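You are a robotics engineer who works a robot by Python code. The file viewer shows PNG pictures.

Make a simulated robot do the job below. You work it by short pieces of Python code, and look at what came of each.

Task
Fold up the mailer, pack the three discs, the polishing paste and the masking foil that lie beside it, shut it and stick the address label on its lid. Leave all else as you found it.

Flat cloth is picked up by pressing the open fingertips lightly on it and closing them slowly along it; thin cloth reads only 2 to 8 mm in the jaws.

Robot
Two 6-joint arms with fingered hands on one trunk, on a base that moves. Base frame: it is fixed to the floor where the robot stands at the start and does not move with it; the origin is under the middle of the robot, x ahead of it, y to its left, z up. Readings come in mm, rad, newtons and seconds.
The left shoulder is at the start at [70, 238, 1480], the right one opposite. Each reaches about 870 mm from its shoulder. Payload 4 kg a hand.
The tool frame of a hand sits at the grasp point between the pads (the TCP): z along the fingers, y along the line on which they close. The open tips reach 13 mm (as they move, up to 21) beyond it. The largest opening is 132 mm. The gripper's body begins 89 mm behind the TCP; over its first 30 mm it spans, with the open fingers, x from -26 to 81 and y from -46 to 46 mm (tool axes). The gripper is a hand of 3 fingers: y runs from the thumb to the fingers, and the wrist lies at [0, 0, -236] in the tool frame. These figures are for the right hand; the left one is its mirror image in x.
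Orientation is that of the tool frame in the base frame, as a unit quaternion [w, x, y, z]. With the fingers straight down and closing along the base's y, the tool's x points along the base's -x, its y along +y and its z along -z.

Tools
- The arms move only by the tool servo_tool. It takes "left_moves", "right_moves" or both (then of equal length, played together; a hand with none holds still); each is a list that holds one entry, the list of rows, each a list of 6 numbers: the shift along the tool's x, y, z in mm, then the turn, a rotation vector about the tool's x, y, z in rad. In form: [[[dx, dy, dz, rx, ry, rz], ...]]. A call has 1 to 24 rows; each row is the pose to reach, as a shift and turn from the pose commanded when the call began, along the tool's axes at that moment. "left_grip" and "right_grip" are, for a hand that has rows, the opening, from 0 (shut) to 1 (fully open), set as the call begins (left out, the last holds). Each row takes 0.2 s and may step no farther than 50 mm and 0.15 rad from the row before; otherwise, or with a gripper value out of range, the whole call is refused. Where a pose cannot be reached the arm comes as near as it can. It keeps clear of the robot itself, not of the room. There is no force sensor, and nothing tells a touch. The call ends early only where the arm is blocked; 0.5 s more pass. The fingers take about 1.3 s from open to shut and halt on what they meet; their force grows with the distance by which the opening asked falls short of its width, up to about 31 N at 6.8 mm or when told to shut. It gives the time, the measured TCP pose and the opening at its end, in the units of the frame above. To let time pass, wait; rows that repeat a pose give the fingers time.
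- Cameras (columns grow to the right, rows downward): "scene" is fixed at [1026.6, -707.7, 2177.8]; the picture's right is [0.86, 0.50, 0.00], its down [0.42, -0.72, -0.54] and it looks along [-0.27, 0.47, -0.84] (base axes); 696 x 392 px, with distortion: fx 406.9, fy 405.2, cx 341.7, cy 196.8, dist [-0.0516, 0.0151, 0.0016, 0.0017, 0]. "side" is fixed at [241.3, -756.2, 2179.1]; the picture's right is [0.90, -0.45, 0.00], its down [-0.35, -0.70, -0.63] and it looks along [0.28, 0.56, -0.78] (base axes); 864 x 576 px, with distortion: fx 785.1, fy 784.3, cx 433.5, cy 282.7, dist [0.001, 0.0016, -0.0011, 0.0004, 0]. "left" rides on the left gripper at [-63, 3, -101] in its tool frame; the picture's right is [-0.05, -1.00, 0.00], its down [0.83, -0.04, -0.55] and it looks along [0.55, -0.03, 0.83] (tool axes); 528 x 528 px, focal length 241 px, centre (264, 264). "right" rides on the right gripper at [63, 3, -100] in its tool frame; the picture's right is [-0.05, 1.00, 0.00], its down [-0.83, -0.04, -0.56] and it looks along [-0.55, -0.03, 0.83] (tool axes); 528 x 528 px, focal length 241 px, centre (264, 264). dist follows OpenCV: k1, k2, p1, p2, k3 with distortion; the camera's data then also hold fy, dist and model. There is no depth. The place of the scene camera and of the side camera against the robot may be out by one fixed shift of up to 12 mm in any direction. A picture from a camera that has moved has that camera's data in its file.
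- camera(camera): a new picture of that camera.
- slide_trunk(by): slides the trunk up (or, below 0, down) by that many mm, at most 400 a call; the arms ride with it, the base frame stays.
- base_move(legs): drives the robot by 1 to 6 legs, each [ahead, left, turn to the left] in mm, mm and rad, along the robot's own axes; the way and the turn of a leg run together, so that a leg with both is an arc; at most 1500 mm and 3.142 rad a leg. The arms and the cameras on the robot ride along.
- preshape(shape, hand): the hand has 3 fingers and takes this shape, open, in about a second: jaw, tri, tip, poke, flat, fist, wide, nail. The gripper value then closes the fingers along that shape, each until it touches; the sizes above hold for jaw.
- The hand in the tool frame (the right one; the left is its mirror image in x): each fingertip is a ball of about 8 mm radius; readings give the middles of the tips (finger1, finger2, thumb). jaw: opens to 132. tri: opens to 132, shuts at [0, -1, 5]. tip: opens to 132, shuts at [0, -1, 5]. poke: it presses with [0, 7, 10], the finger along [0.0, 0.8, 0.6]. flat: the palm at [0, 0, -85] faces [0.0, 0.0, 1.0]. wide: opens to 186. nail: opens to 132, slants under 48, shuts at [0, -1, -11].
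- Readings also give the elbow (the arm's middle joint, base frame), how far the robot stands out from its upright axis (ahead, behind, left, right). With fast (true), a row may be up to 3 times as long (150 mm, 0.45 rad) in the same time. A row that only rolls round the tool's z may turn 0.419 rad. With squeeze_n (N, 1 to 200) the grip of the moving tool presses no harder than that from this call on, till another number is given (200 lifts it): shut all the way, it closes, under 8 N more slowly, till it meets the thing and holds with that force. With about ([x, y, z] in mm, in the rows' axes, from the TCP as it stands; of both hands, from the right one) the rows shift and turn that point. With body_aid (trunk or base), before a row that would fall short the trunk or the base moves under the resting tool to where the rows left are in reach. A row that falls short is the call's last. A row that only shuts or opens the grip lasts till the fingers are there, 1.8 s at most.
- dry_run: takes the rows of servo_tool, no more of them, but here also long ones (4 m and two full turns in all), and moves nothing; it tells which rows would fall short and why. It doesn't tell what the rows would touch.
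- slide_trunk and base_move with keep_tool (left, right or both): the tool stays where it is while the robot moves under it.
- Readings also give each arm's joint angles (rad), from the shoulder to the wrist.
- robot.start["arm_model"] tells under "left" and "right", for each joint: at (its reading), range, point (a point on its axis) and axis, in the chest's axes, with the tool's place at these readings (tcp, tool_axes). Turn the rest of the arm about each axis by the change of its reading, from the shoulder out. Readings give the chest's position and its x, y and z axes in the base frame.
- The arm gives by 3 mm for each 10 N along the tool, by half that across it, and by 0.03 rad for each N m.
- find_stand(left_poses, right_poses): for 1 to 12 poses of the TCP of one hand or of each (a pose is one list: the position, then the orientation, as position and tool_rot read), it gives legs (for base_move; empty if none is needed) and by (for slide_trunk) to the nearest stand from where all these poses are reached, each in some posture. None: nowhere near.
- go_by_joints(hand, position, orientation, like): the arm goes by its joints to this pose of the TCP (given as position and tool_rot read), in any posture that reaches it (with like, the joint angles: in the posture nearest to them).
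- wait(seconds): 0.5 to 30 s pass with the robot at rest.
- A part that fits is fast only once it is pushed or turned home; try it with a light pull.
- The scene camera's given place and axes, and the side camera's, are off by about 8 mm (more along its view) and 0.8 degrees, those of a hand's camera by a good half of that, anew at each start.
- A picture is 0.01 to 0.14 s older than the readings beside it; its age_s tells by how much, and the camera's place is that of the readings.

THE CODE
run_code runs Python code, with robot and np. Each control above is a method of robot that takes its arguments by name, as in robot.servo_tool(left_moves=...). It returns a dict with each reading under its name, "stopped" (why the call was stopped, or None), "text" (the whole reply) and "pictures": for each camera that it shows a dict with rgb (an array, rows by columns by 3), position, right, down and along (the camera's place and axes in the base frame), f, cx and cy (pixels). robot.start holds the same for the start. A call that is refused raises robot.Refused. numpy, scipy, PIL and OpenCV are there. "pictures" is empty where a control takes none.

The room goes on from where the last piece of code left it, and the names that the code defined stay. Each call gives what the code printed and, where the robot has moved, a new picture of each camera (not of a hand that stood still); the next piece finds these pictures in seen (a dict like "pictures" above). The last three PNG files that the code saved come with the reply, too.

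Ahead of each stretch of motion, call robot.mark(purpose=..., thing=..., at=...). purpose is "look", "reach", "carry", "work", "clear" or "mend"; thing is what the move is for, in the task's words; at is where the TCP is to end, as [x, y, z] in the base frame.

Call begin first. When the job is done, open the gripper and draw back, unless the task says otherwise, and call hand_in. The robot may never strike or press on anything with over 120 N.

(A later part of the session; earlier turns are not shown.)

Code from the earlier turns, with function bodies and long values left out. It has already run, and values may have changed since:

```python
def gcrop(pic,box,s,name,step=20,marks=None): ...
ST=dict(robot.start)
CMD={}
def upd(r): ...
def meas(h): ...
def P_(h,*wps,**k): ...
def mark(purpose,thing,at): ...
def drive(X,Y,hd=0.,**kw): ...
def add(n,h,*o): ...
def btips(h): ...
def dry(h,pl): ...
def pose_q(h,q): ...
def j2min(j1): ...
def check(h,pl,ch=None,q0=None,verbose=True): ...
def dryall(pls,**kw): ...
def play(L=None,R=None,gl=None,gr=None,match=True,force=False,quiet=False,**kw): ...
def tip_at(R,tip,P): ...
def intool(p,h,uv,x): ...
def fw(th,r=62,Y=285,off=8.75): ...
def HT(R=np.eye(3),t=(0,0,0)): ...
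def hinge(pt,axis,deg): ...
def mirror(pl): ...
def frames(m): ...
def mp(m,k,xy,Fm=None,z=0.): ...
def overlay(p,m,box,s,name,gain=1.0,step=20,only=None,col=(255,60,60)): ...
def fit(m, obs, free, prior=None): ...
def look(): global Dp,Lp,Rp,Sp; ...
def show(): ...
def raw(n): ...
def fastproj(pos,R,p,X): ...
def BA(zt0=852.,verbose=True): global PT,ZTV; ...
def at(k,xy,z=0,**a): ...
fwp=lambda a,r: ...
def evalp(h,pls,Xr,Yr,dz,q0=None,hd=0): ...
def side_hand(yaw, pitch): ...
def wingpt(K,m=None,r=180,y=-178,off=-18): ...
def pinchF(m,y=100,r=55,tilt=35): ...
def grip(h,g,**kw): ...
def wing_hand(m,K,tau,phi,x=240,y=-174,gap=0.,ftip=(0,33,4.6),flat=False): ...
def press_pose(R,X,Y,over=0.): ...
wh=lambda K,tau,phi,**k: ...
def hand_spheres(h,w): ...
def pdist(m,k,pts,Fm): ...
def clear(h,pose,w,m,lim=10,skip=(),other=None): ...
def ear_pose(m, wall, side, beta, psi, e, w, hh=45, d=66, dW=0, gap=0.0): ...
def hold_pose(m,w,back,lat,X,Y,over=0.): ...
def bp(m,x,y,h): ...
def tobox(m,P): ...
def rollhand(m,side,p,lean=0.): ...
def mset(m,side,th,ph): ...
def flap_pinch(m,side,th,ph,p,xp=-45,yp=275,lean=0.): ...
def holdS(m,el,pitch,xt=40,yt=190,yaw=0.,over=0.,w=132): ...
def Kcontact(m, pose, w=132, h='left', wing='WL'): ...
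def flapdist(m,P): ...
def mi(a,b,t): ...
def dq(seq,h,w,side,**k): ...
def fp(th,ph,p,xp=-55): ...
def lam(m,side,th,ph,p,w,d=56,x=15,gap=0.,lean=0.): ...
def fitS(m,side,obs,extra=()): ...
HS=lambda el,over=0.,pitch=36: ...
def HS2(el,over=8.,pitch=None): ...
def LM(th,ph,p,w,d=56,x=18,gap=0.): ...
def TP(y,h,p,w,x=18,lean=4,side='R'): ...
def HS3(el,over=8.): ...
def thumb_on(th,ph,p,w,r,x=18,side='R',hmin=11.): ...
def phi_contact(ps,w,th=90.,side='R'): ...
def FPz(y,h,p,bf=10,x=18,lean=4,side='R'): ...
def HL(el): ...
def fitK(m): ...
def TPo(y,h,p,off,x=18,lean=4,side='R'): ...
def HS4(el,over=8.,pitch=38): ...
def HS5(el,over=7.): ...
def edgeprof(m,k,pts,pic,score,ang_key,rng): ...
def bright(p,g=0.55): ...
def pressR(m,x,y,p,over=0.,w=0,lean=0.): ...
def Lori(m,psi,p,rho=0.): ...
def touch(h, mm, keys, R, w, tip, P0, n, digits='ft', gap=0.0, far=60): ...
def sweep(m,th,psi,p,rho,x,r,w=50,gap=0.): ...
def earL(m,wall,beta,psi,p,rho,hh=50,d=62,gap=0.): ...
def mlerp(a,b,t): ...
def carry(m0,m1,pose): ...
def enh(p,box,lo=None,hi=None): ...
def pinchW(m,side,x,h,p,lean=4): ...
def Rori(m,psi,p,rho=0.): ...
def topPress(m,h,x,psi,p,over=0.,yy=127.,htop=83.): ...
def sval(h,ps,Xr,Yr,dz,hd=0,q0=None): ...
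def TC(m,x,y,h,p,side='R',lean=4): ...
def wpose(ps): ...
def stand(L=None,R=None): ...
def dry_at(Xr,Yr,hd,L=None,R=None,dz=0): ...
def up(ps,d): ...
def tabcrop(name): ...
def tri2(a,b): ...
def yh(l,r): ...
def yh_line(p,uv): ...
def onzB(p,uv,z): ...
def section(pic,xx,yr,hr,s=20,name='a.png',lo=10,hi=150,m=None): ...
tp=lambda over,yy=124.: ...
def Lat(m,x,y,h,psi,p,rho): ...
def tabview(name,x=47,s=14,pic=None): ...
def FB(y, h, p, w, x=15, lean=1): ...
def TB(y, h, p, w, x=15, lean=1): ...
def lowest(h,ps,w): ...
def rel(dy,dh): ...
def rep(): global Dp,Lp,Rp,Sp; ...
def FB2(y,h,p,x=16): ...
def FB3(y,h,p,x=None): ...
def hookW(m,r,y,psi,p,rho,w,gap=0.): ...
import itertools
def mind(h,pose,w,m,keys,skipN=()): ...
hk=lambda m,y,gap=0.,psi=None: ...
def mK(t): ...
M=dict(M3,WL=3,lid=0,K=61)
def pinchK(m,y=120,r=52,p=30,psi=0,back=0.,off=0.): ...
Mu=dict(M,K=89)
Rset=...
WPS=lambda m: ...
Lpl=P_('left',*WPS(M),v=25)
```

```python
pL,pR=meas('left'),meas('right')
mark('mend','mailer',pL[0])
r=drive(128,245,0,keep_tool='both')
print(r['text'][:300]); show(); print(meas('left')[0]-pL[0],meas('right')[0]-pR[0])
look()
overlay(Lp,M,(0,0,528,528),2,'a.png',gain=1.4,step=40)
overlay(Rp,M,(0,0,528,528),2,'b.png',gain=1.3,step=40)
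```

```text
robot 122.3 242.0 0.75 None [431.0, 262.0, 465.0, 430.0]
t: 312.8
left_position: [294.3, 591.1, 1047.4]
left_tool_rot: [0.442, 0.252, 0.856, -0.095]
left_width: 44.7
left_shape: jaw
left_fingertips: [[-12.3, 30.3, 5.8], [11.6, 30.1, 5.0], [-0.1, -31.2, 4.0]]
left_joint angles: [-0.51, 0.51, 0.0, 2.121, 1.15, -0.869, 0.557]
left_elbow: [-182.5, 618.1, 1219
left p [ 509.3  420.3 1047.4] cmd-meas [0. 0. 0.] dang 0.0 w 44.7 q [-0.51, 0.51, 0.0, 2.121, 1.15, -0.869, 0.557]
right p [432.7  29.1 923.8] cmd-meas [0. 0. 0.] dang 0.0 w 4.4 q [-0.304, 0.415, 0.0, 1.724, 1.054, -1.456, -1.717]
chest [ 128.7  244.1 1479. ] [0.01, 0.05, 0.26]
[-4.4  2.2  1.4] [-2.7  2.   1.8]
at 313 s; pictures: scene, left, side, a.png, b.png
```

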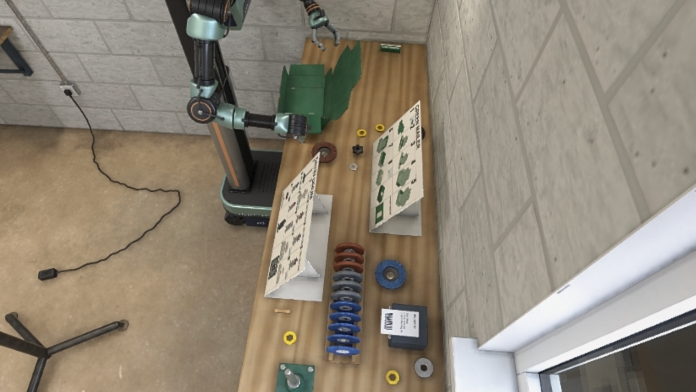

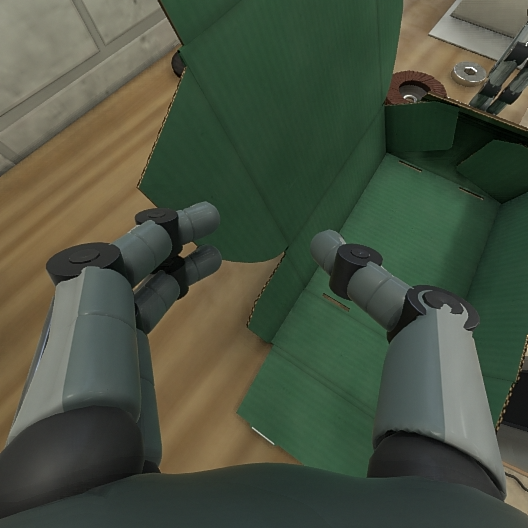

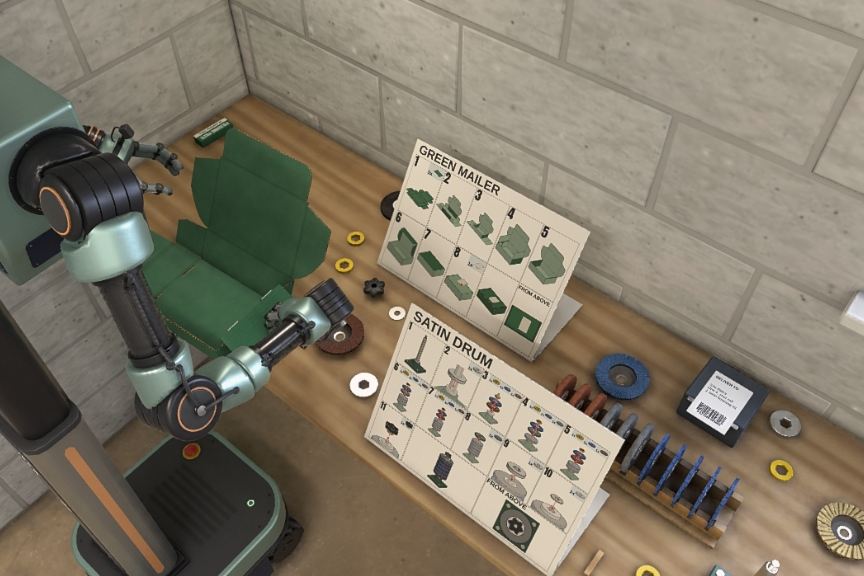

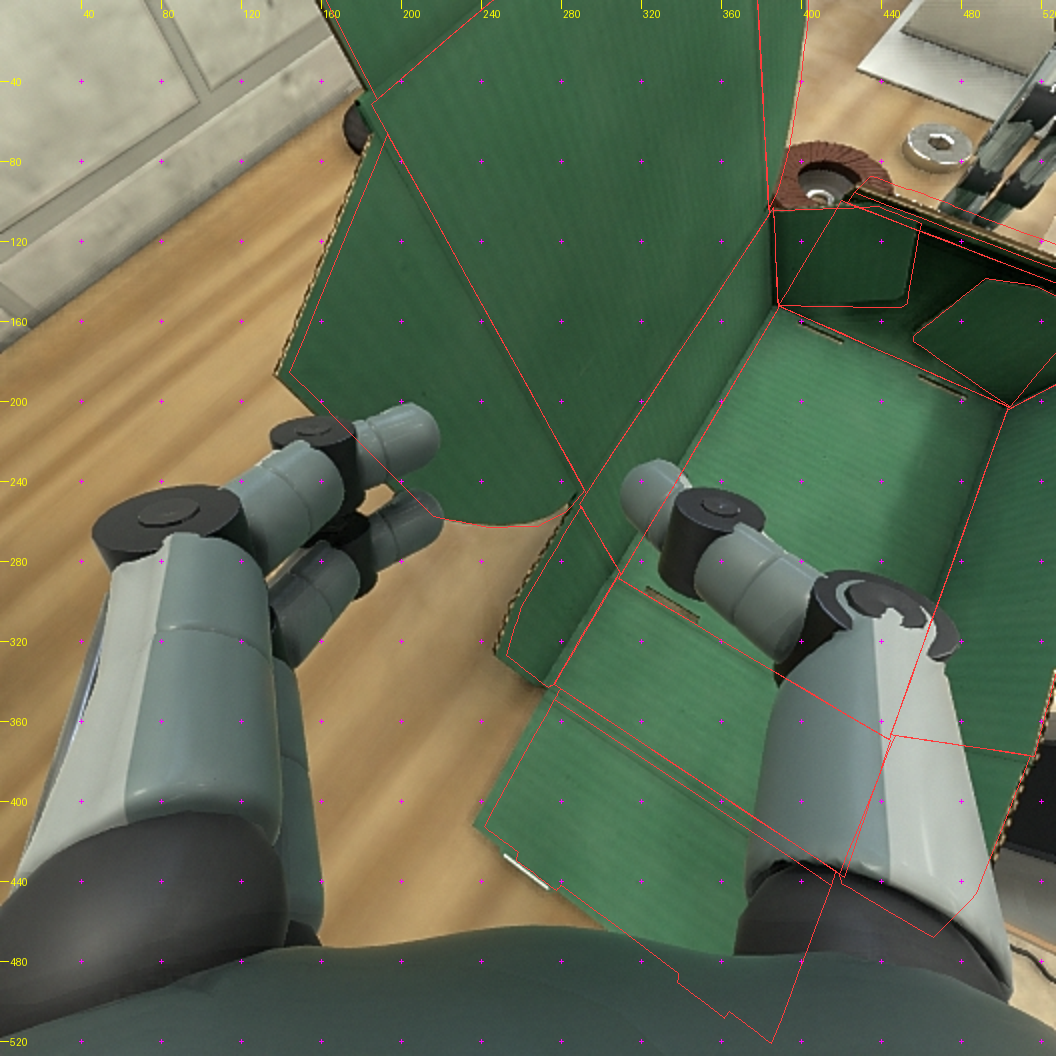

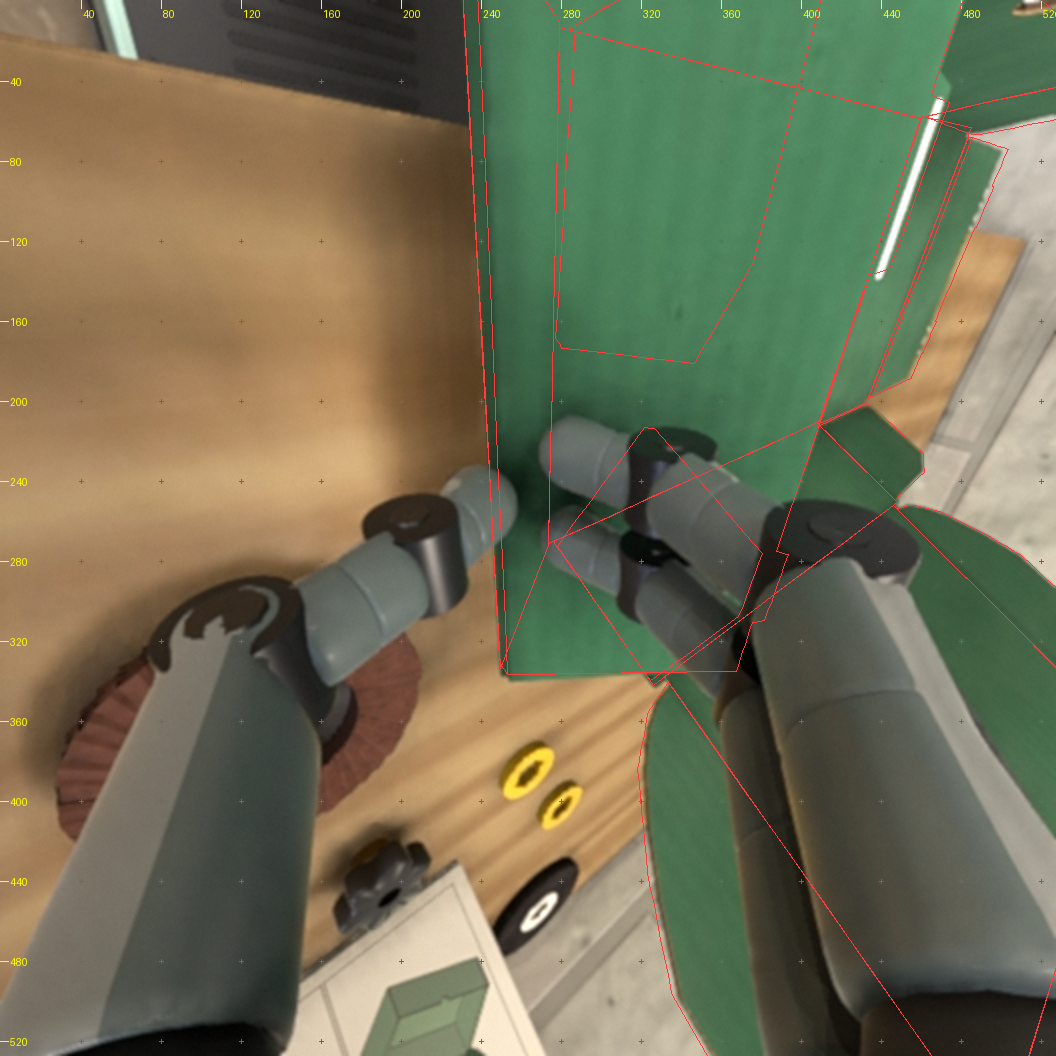

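```python
M.update(K=60,x=405,rz=3.9)
WPS=lambda m:[pinchK(m,184,108,32,24,off=52),pinchK(m,188,96,23,8,off=6),pinchK(m,166,68,18,4),pinchK(m,128,55,15,4)]
Lpl=P_('left',*WPS(M),v=28)
for i,ps in enumerate(Lpl): print(i,np.round(tobox(M,ps[0])),clear('left',ps,45,M,lim=8))
mark('reach','mailer',Lpl[-1][0])
play(L=Lpl)
look()
overlay(Lp,M,(0,0,528,528),2,'a.png',gain=1.4,step=40)
Fm=frames(M); print([np.round((np.linalg.inv(Fm['K'])@np.r_[t,1])[:3],1).tolist() for t in btips('left')])
```

```text
0 [111. 188. 170.] []
1 [104. 187. 146.] []
2 [ 97. 187. 122.] []
3 [109. 189. 111.] ['WL:ftip 5']
4 [120. 190.  99.] []
5 [132. 192.  88.] []
6 [127. 181.  74.] []
7 [123. 170.  60.] []
8 [120. 151.  54.] []
9 [116. 132.  49.] ['WL:cam 7']
left p [514.2 364.4 902.5] cmd-meas [-2.1 -0.1 -0.9] dang 0.1 w 44.8 q [0.194, 0.192, 0.0, 0.716, 1.485, -1.562, -0.147]
right p [432.8  29.  923.6] cmd-meas [-0.1  0.2  0.2] dang 0.2 w 4.4 q [-0.305, 0.415, 0.0, 1.726, 1.056, -1.456, -1.717]
chest [ 128.9  244.3 1479.3] [0.02, 0.08, 0.26]
[[157.4, 125.1, -31.7], [134.5, 132.0, -31.5], [144.9, 125.9, 29.8]]
at 316 s; pictures: scene, left, side, a.png
```

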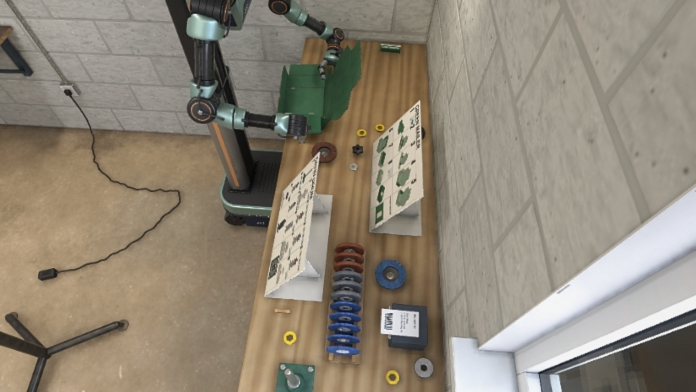

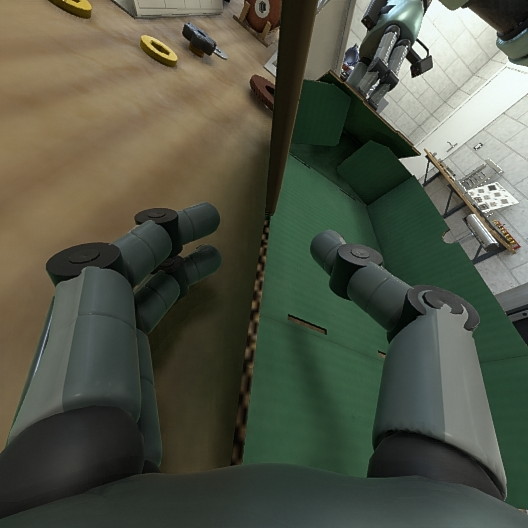

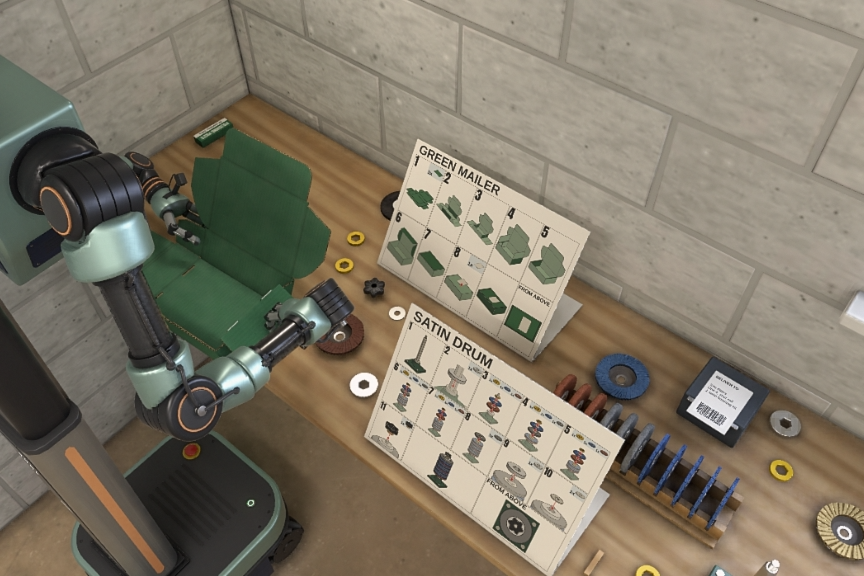

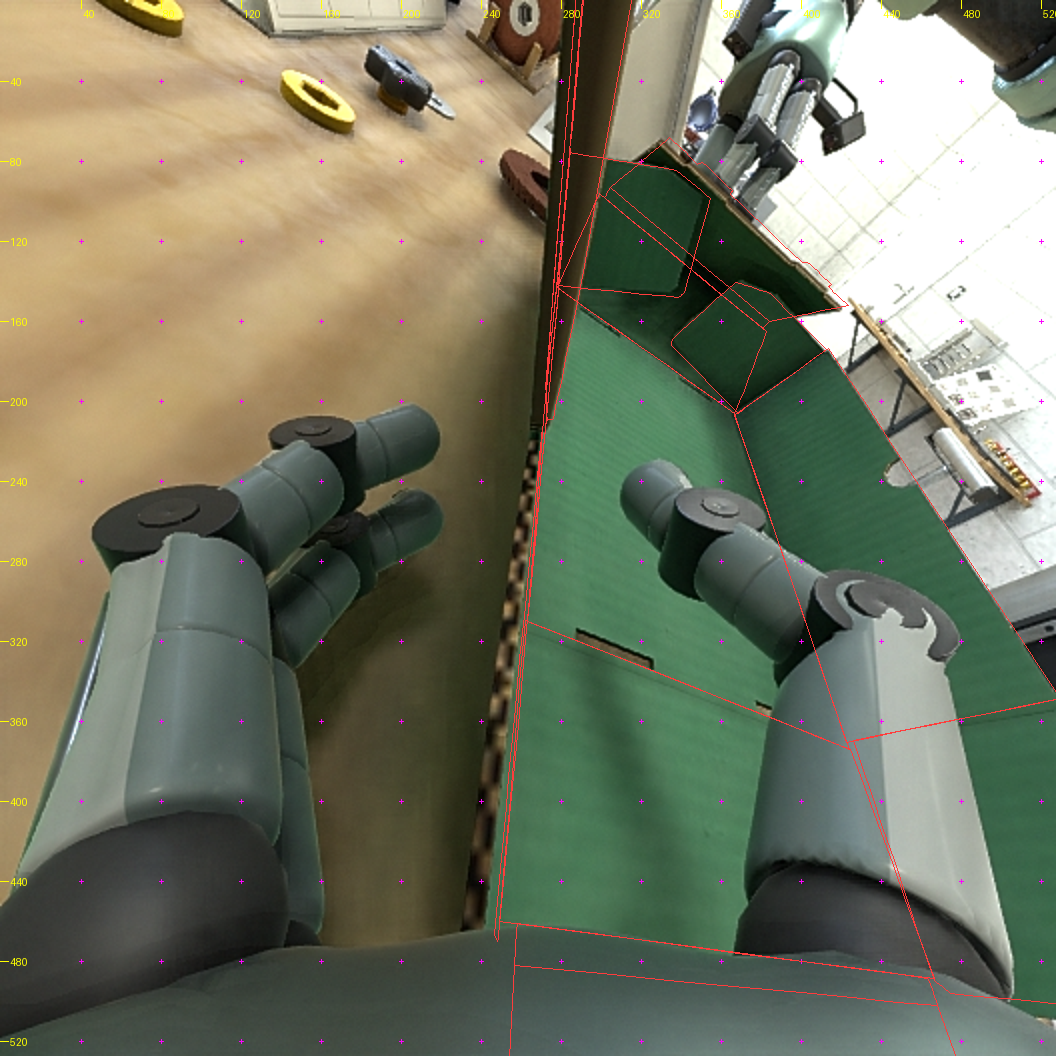

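```python
mark('work','mailer',pinchK(Mu,128,55,15,4)[0])
grip('left',0,squeeze_n=200)
Mu=dict(M,K=88.5)
wp=[]
for k in (64,71,78,84,88.5):
    p_,R_=pinchK(dict(M,K=k),128,55,15,4); wp.append((p_+np.array([0,0,-0.6]),R_))
Lpl=P_('left',*wp,v=10,w=0.08)
play(L=Lpl)
upd(robot.wait(seconds=0.5)); show(); look(); print(ST['left_fingertips'])
M.update(K=88.5)
overlay(Lp,M,(0,0,528,528),2,'a.png',gain=1.4,step=40)
overlay(Rp,M,(0,0,528,528),2,'b.png',gain=1.3,step=40)
overlay(Dp,M,(100,120,380,400),4,'c.png',gain=1.3)
```

```text
left width 0.0 [[-12.1, 6.3, 4.7], [11.7, 7.3, 5.5], [-0.5, -6.6, 3.1]] None
left p [486.5 361.6 907.4] cmd-meas [-1.   0.9  0.9] dang 0.1 w 0.0 q [-0.056, 0.209, 0.0, 1.044, 1.6, -1.424, -0.545]
right p [432.6  29.1 923.7] cmd-meas [0.  0.1 0.1] dang 0.0 w 4.4 q [-0.305, 0.415, 0.0, 1.724, 1.054, -1.456, -1.717]
chest [ 127.1  243.6 1479.6] [0.01, 0.05, 0.26]
left p [486.9 361.3 907.3] cmd-meas [-1.4  1.2  1. ] dang 0.2 w 0.0 q [-0.054, 0.209, 0.0, 1.042, 1.6, -1.426, -0.545]
right p [433.1  29.1 923.6] cmd-meas [-0.4  0.1  0.2] dang 0.0 w 4.4 q [-0.304, 0.414, 0.0, 1.724, 1.054, -1.457, -1.717]
chest [ 127.5  243.5 1479.6] [0.01, 0.07, 0.26]
[[-11.3, 6.3, 5.6], [12.1, 6.3, 5.4], [-0.5, -6.6, 3.1]]
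at 320 s; pictures: scene, left, side, a.png, b.png, c.png
```

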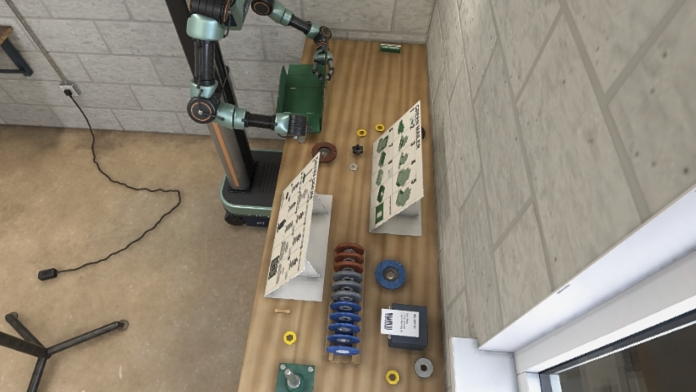

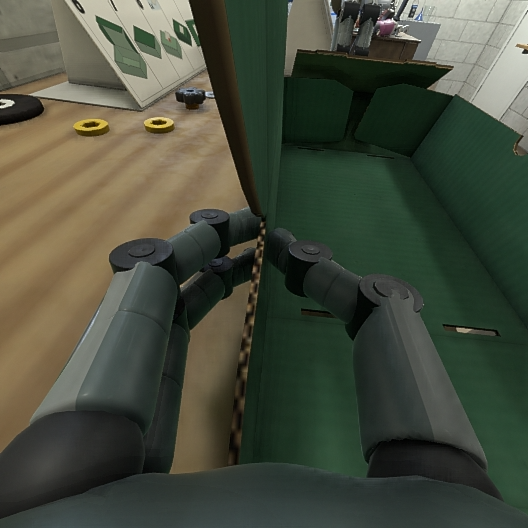

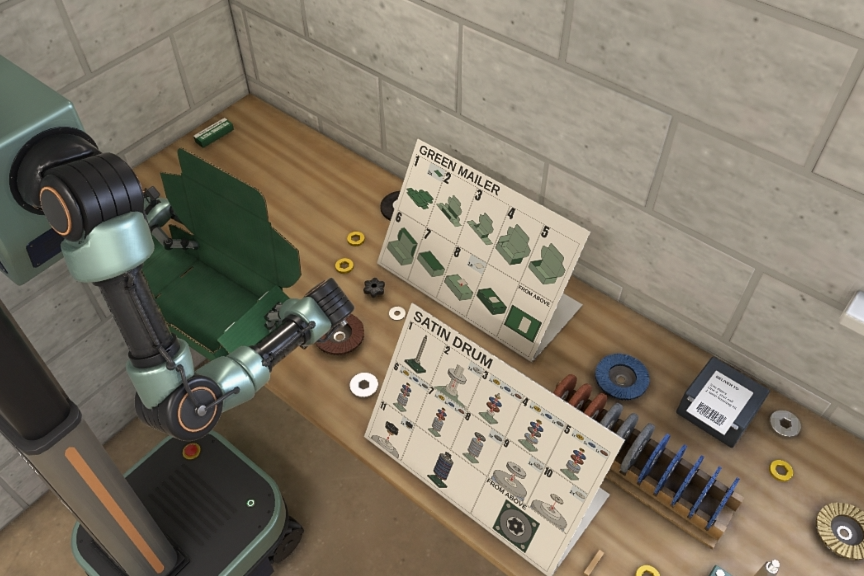

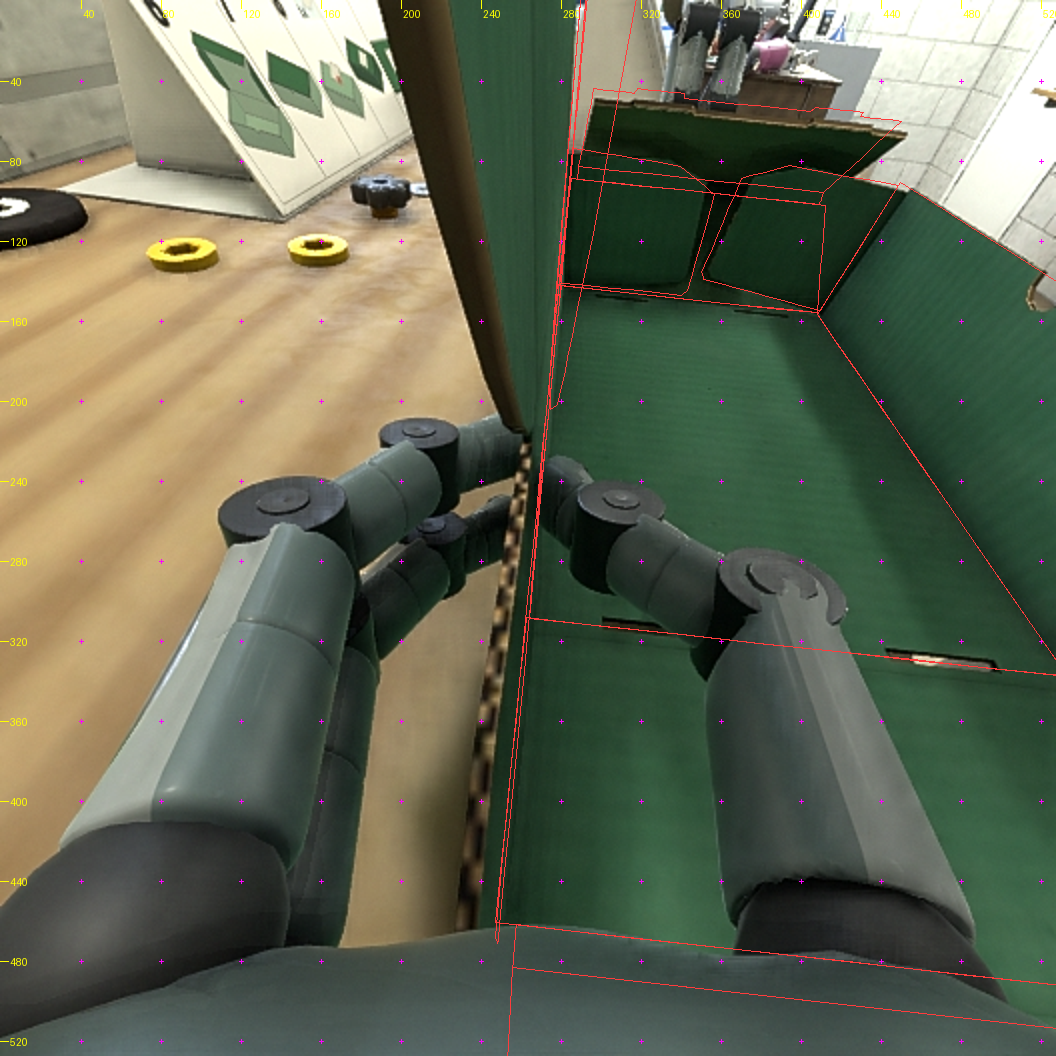

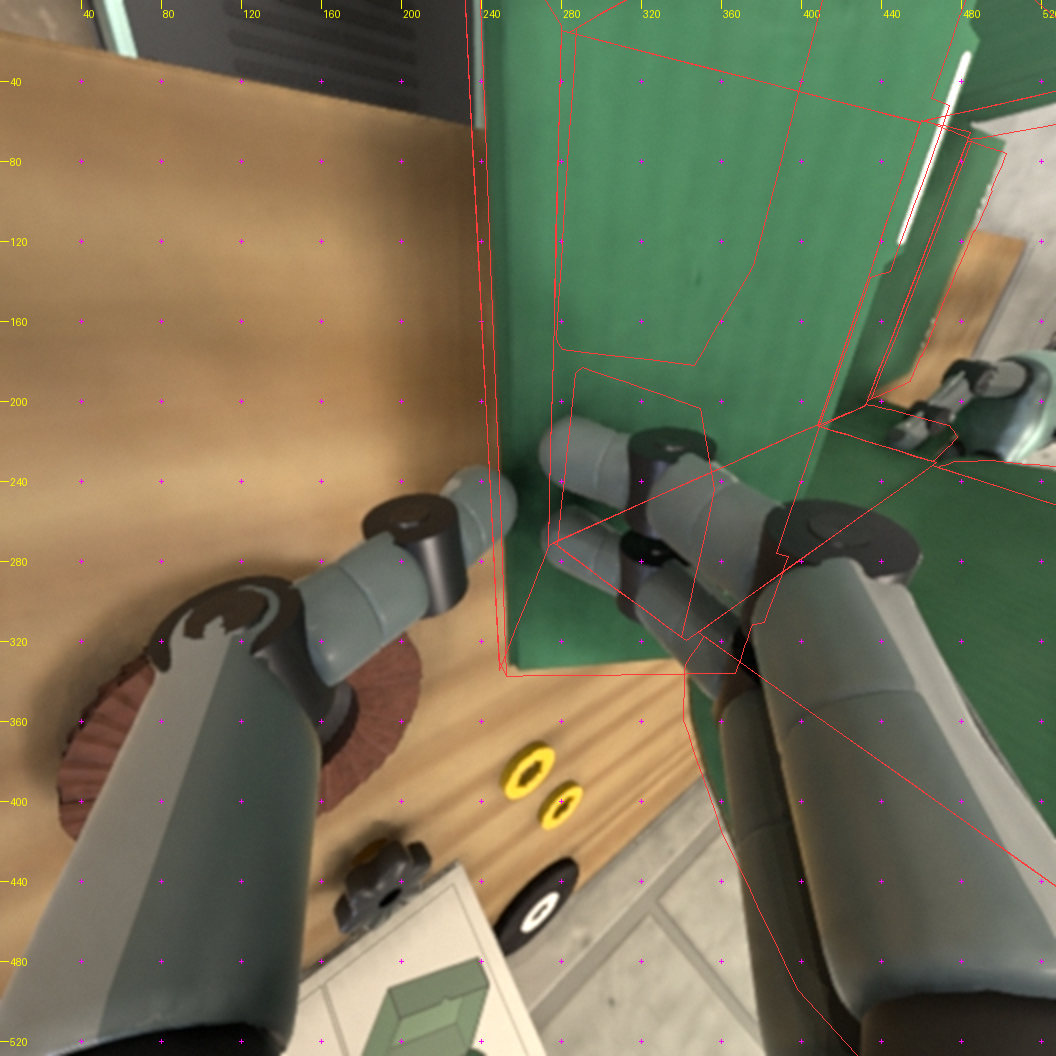

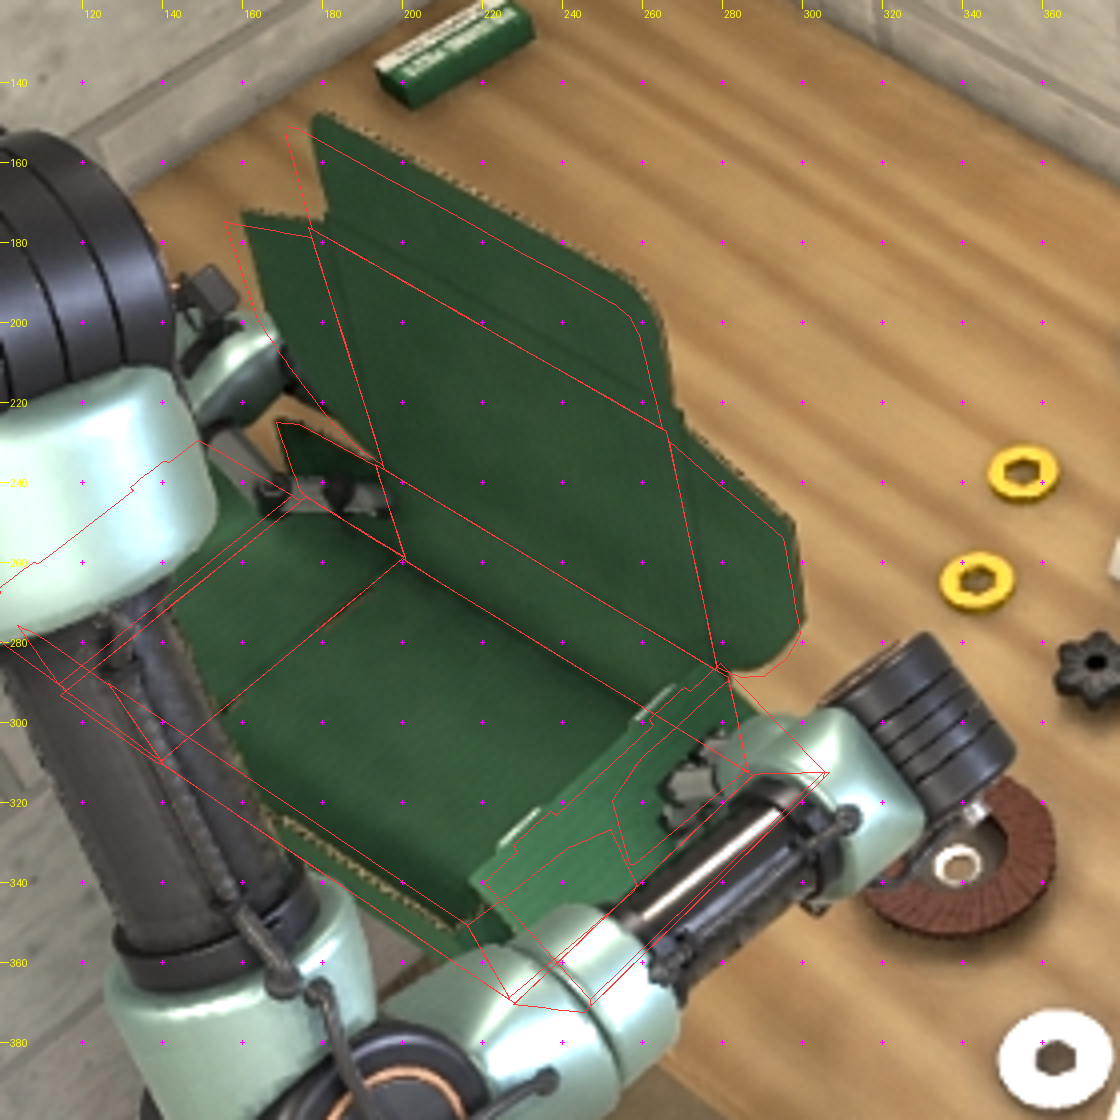

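```python
gcrop(enh(Lp,(270,30,470,180),5,100),(270,30,470,180),6,'a.png',step=10)
gcrop(enh(Rp,(220,290,360,360),5,150),(220,290,360,360),9,'b.png',step=10)
gcrop(enh(Dp,(190,270,310,370),5,170),(190,270,310,370),10,'c.png',step=10)
```

```text
at 320 s; pictures: a.png, b.png, c.png
```

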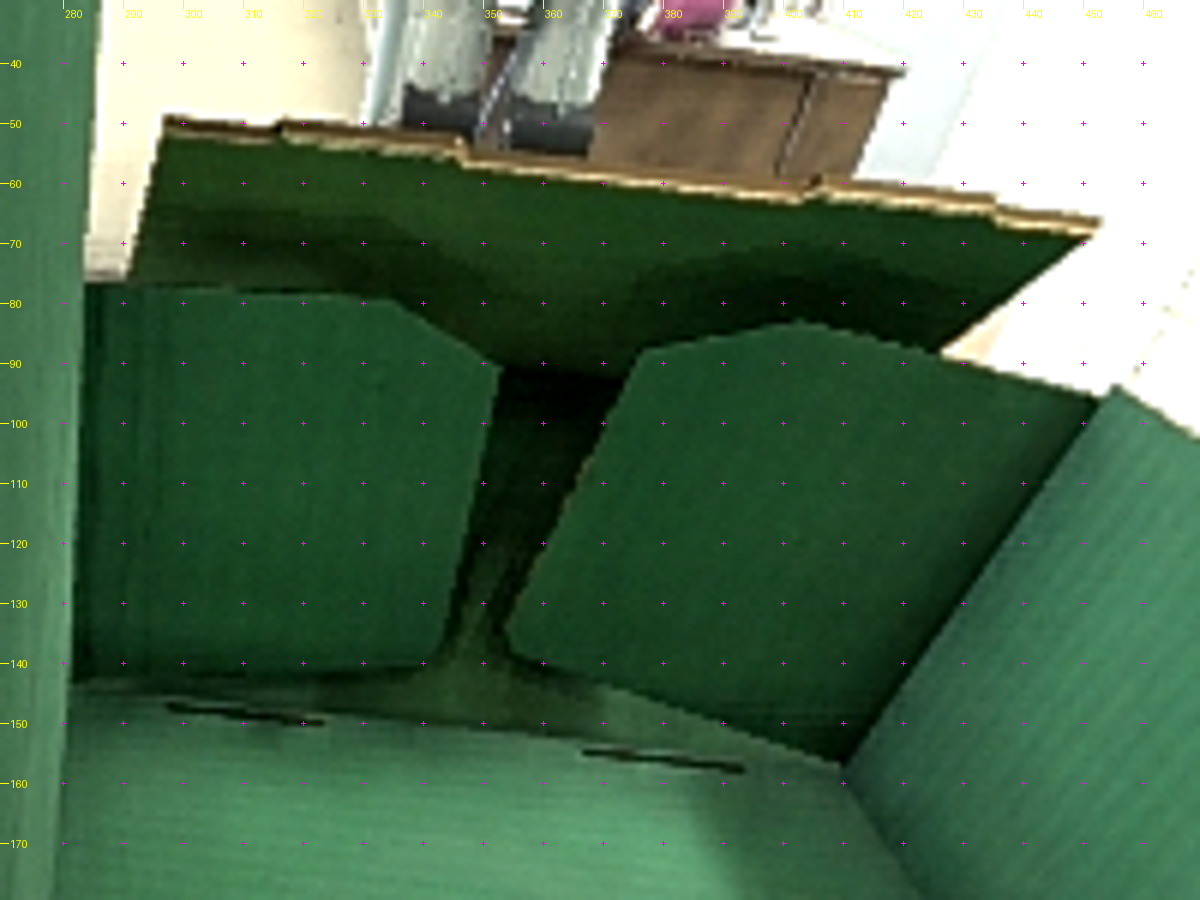

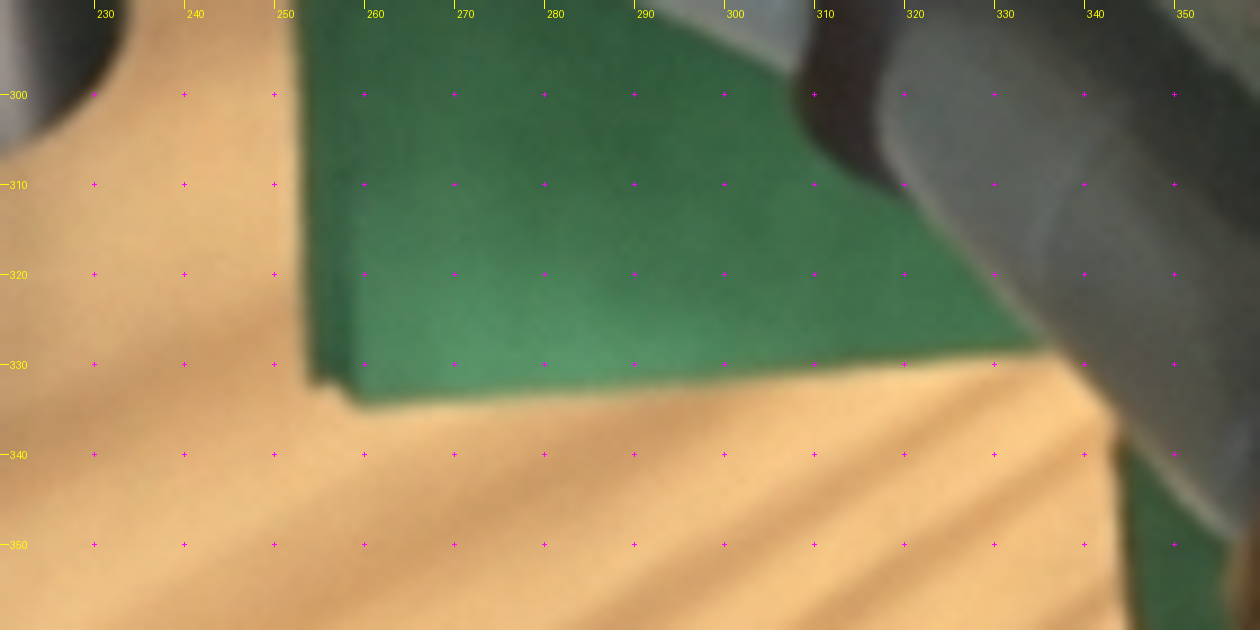

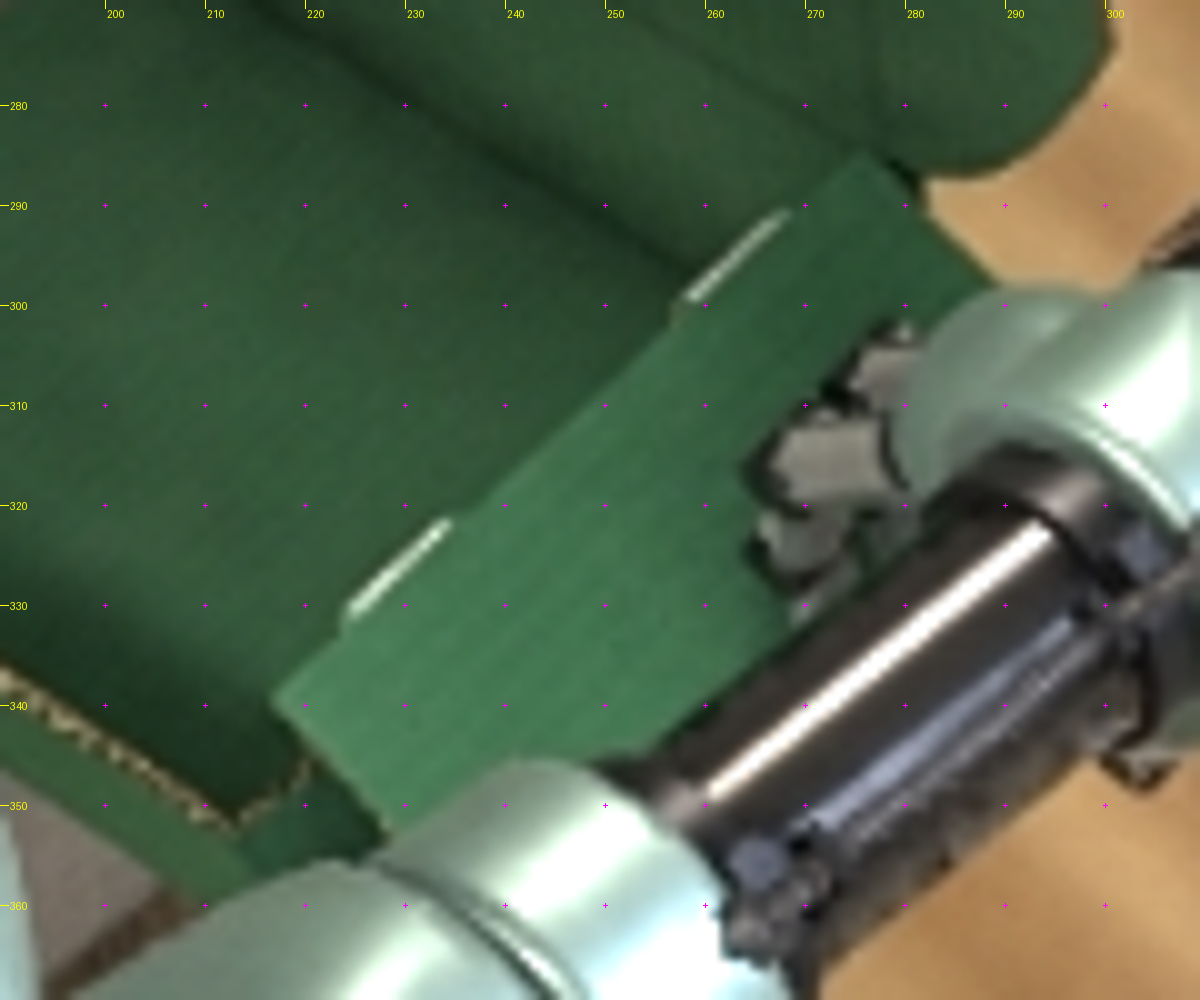

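```python
obs=[(Lp,'base',(33.5,-126.5),(323.5,150)),(Lp,'base',(61.5,-126.5),(297,147)),(Lp,'base',(-33.5,-126.5),(366.5,154.7)),(Lp,'base',(-61.5,-126.5),(393.5,157.7)),
(Lp,'base',(-33.5,126.5),(442,325.5)),(Lp,'base',(-61.5,126.5),(497,332)),(Lp,'base',(61.5,126.5),(300,310.5)),
(Lp,'eKR',(149,-214),(353,90.5)),(Lp,'eKR',(161,-191),(335,79.3)),(Lp,'eKR',(95,-214),(343.5,138)),
(Lp,'eFR',(-95,-214),(353.5,135)),(Lp,'eFR',(-149,-214),(376.5,88)),(Lp,'eFR',(-160,-191),(403,83)),(Lp,'F',(-165.5,-129.3),(455.5,94)),
(Lp,'IR',(83,-293.5),(296.5,50.5)),(Lp,'IR',(-83,-293.5),(452.5,67)),(Lp,'IR',(35,-297),(346,54)),(Lp,'IR',(-35,-297),(405,60)),
(Rp,'IR',(85,-217.5),(259.5,333.5)),(Rp,'SR',(89.5,-210.5),(255,332)),(Rp,'IR',(-60,-297),(488,19)),
(Dp,'IR',(83,-293.5),(275.7,284.5)),(Dp,'IR',(-83,-293.5),(216.3,339.5)),(Dp,'F',(-165.5,-129.3),(212.5,352.5)),(Dp,'lid',(342,122),(181,173.5)),(Dp,'lid',(342,-122),(268,222)),(Dp,'WL',(312,191),(159.7,171.7)),(Dp,'WR',(312,-191),(297.7,250))]
M4=fit(dict(M,K=85),obs,['x','y','rz','K','F','SR','spR','IR','eKR','eFR','lid'])
print(np.round([tobox(M4,t) for t in btips('right')],1).tolist())
for k,xy in (('SR',(0,-210.5)),('IR',(0,-217.5)),('IR',(0,-293.5)),('eKR',(161,-191)),('eKR',(149,-214)),('eFR',(-160,-191))): print(k,xy,np.round(tobox(M4,mp(M4,k,xy)),1))
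Fm=frames(M4); print([np.round((np.linalg.inv(Fm['K'])@np.r_[t,1])[:3],1).tolist() for t in btips('left')])
print([np.round((np.linalg.inv(Fm['IR'])@np.r_[t,1])[:3],1).tolist() for t in btips('right')])
```

```text
{'x': 405.0, 'y': 228.9, 'rz': 3.0, 'K': 86.7, 'F': 81.7, 'SR': 39.7, 'spR': 40.4, 'IR': 67.0, 'eKR': 78.9, 'eFR': 85.7, 'lid': -1.2} res [ -2.1  -0.3   3.8   0.3   4.2   0.6  -2.1  -0.1   2.8   0.8  -9.4  -0.4   1.3  -1.8   1.1  -0.1   2.9  -1.1  -0.9  -0.3   0.6   0.8   0.4  -0.3  -1.4  -0.7
   1.   -1.    1.   -0.8   1.8  -0.5  -2.6  -1.4   5.4  -0.2   0.3  -0.4   0.3  -1.4 -13.1  32.1   0.5   0.8  -0.1  -0.4  -0.3  -1.4   0.1  -1.3   0.9   2.
   0.1  -0.7  -0.7   1.4]
[[5.3, -189.5, 72.4], [28.7, -188.0, 73.3], [18.2, -207.0, 59.7]]
SR (0, -210.5) [   0.  -192.5   49.8]
IR (0, -217.5) [  -0.  -193.7   56.7]
IR (0, -293.5) [   0.  -129.9   98. ]
eKR (161, -191) [  32.2 -141.2   75.8]
eKR (149, -214) [   9.  -145.6   65.1]
eFR (-160, -191) [ -37.9 -133.9   79.6]
[[152.6, 120.3, -3.6], [130.1, 126.5, -4.1], [142.2, 124.3, 9.2]]
[[5.3, -229.6, -10.8], [28.7, -231.2, -10.8], [18.2, -207.9, -9.7]]
at 320 s; pictures: none, as the robot has not moved
```

```python
M=dict(M4)
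def sect(th,a1,a2):
    h1=np.array([-132.5-78*np.cos(np.radians(th)),78*np.sin(np.radians(th))]); d=lambda a:np.array([-np.cos(np.radians(a)),np.sin(np.radians(a))])
    h2=h1+7*d(th+a1); return h1,h2,d(th+a1+a2),d(th+a1+a2-90)
def ballpos(th,a1,a2,e,gap=0.):
    h1,h2,u,n=sect(th,a1,a2); return h2+e*u+(9.25+gap)*n
wp=[]
for th,e,p in ((48,9,51),(57,6,48),(64,4,46),(70,3,45)):
    b=ballpos(th,40,67,e,1.0); print(th,b); wp.append(FB(b[0],b[1],p,5,x=19))
pl=P_('right',*wp,v=8,w=0.06)
print(np.round([tobox(M,pl[-1][0]+pl[-1][1]@np.array(t)) for t in ([12,11,5],[-12,11,5],[0,-11,4.5])],1).tolist(),sect(70,40,67))
mark('work','mailer',pl[-1][0])
play(R=pl)
upd(robot.wait(seconds=0.5)); rep()
M.update(SR=70,spR=40,IR=67,eKR=86,eFR=88)
overlay(Rp,M,(0,0,528,528),2,'a.png',gain=1.3,step=40,only=['SR','spR','IR','K','F','base'])
overlay(Lp,M,(270,0,470,180),5,'b.png',gain=1.8,step=10)
section(Rp,85,(-175,-125),(55,100),s=18,name='c.png')
```

```text
48 [-181.1   78.1]
57 [-171.2   83.9]
64 [-162.7   87.6]
70 [-154.3   90.3]
[[7.0, -154.4, 90.3], [31.0, -154.7, 90.6], [19.0, -170.4, 75.3]] (array([-159.2,   73.3]), array([-156.8,   79.9]), array([1. , 0.1]), array([-0.1,  1. ]))
left p [486.8 361.8 907.3] cmd-meas [-1.3  0.7  1. ] dang 0.2 w 0.0 q [-0.054, 0.209, 0.0, 1.04, 1.6, -1.426, -0.545]
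right p [433.2  62.6 939.5] cmd-meas [-0.8  1.6 -0.4] dang 0.2 w 5.0 q [-0.328, 0.386, 0.0, 1.737, 1.166, -1.419, -1.686]
chest [ 127.3  243.7 1479.6] [0.0, 0.06, 0.26]
[[7.8, -155.6, 89.6], [31.3, -155.8, 90.4], [19.5, -174.3, 74.0]] [[11.7, 10.9, 5.9], [-11.8, 11.2, 5.5], [0.0, -13.4, 3.8]] 7.2
at 323 s; pictures: scene, right, side, a.png, b.png, c.png
```

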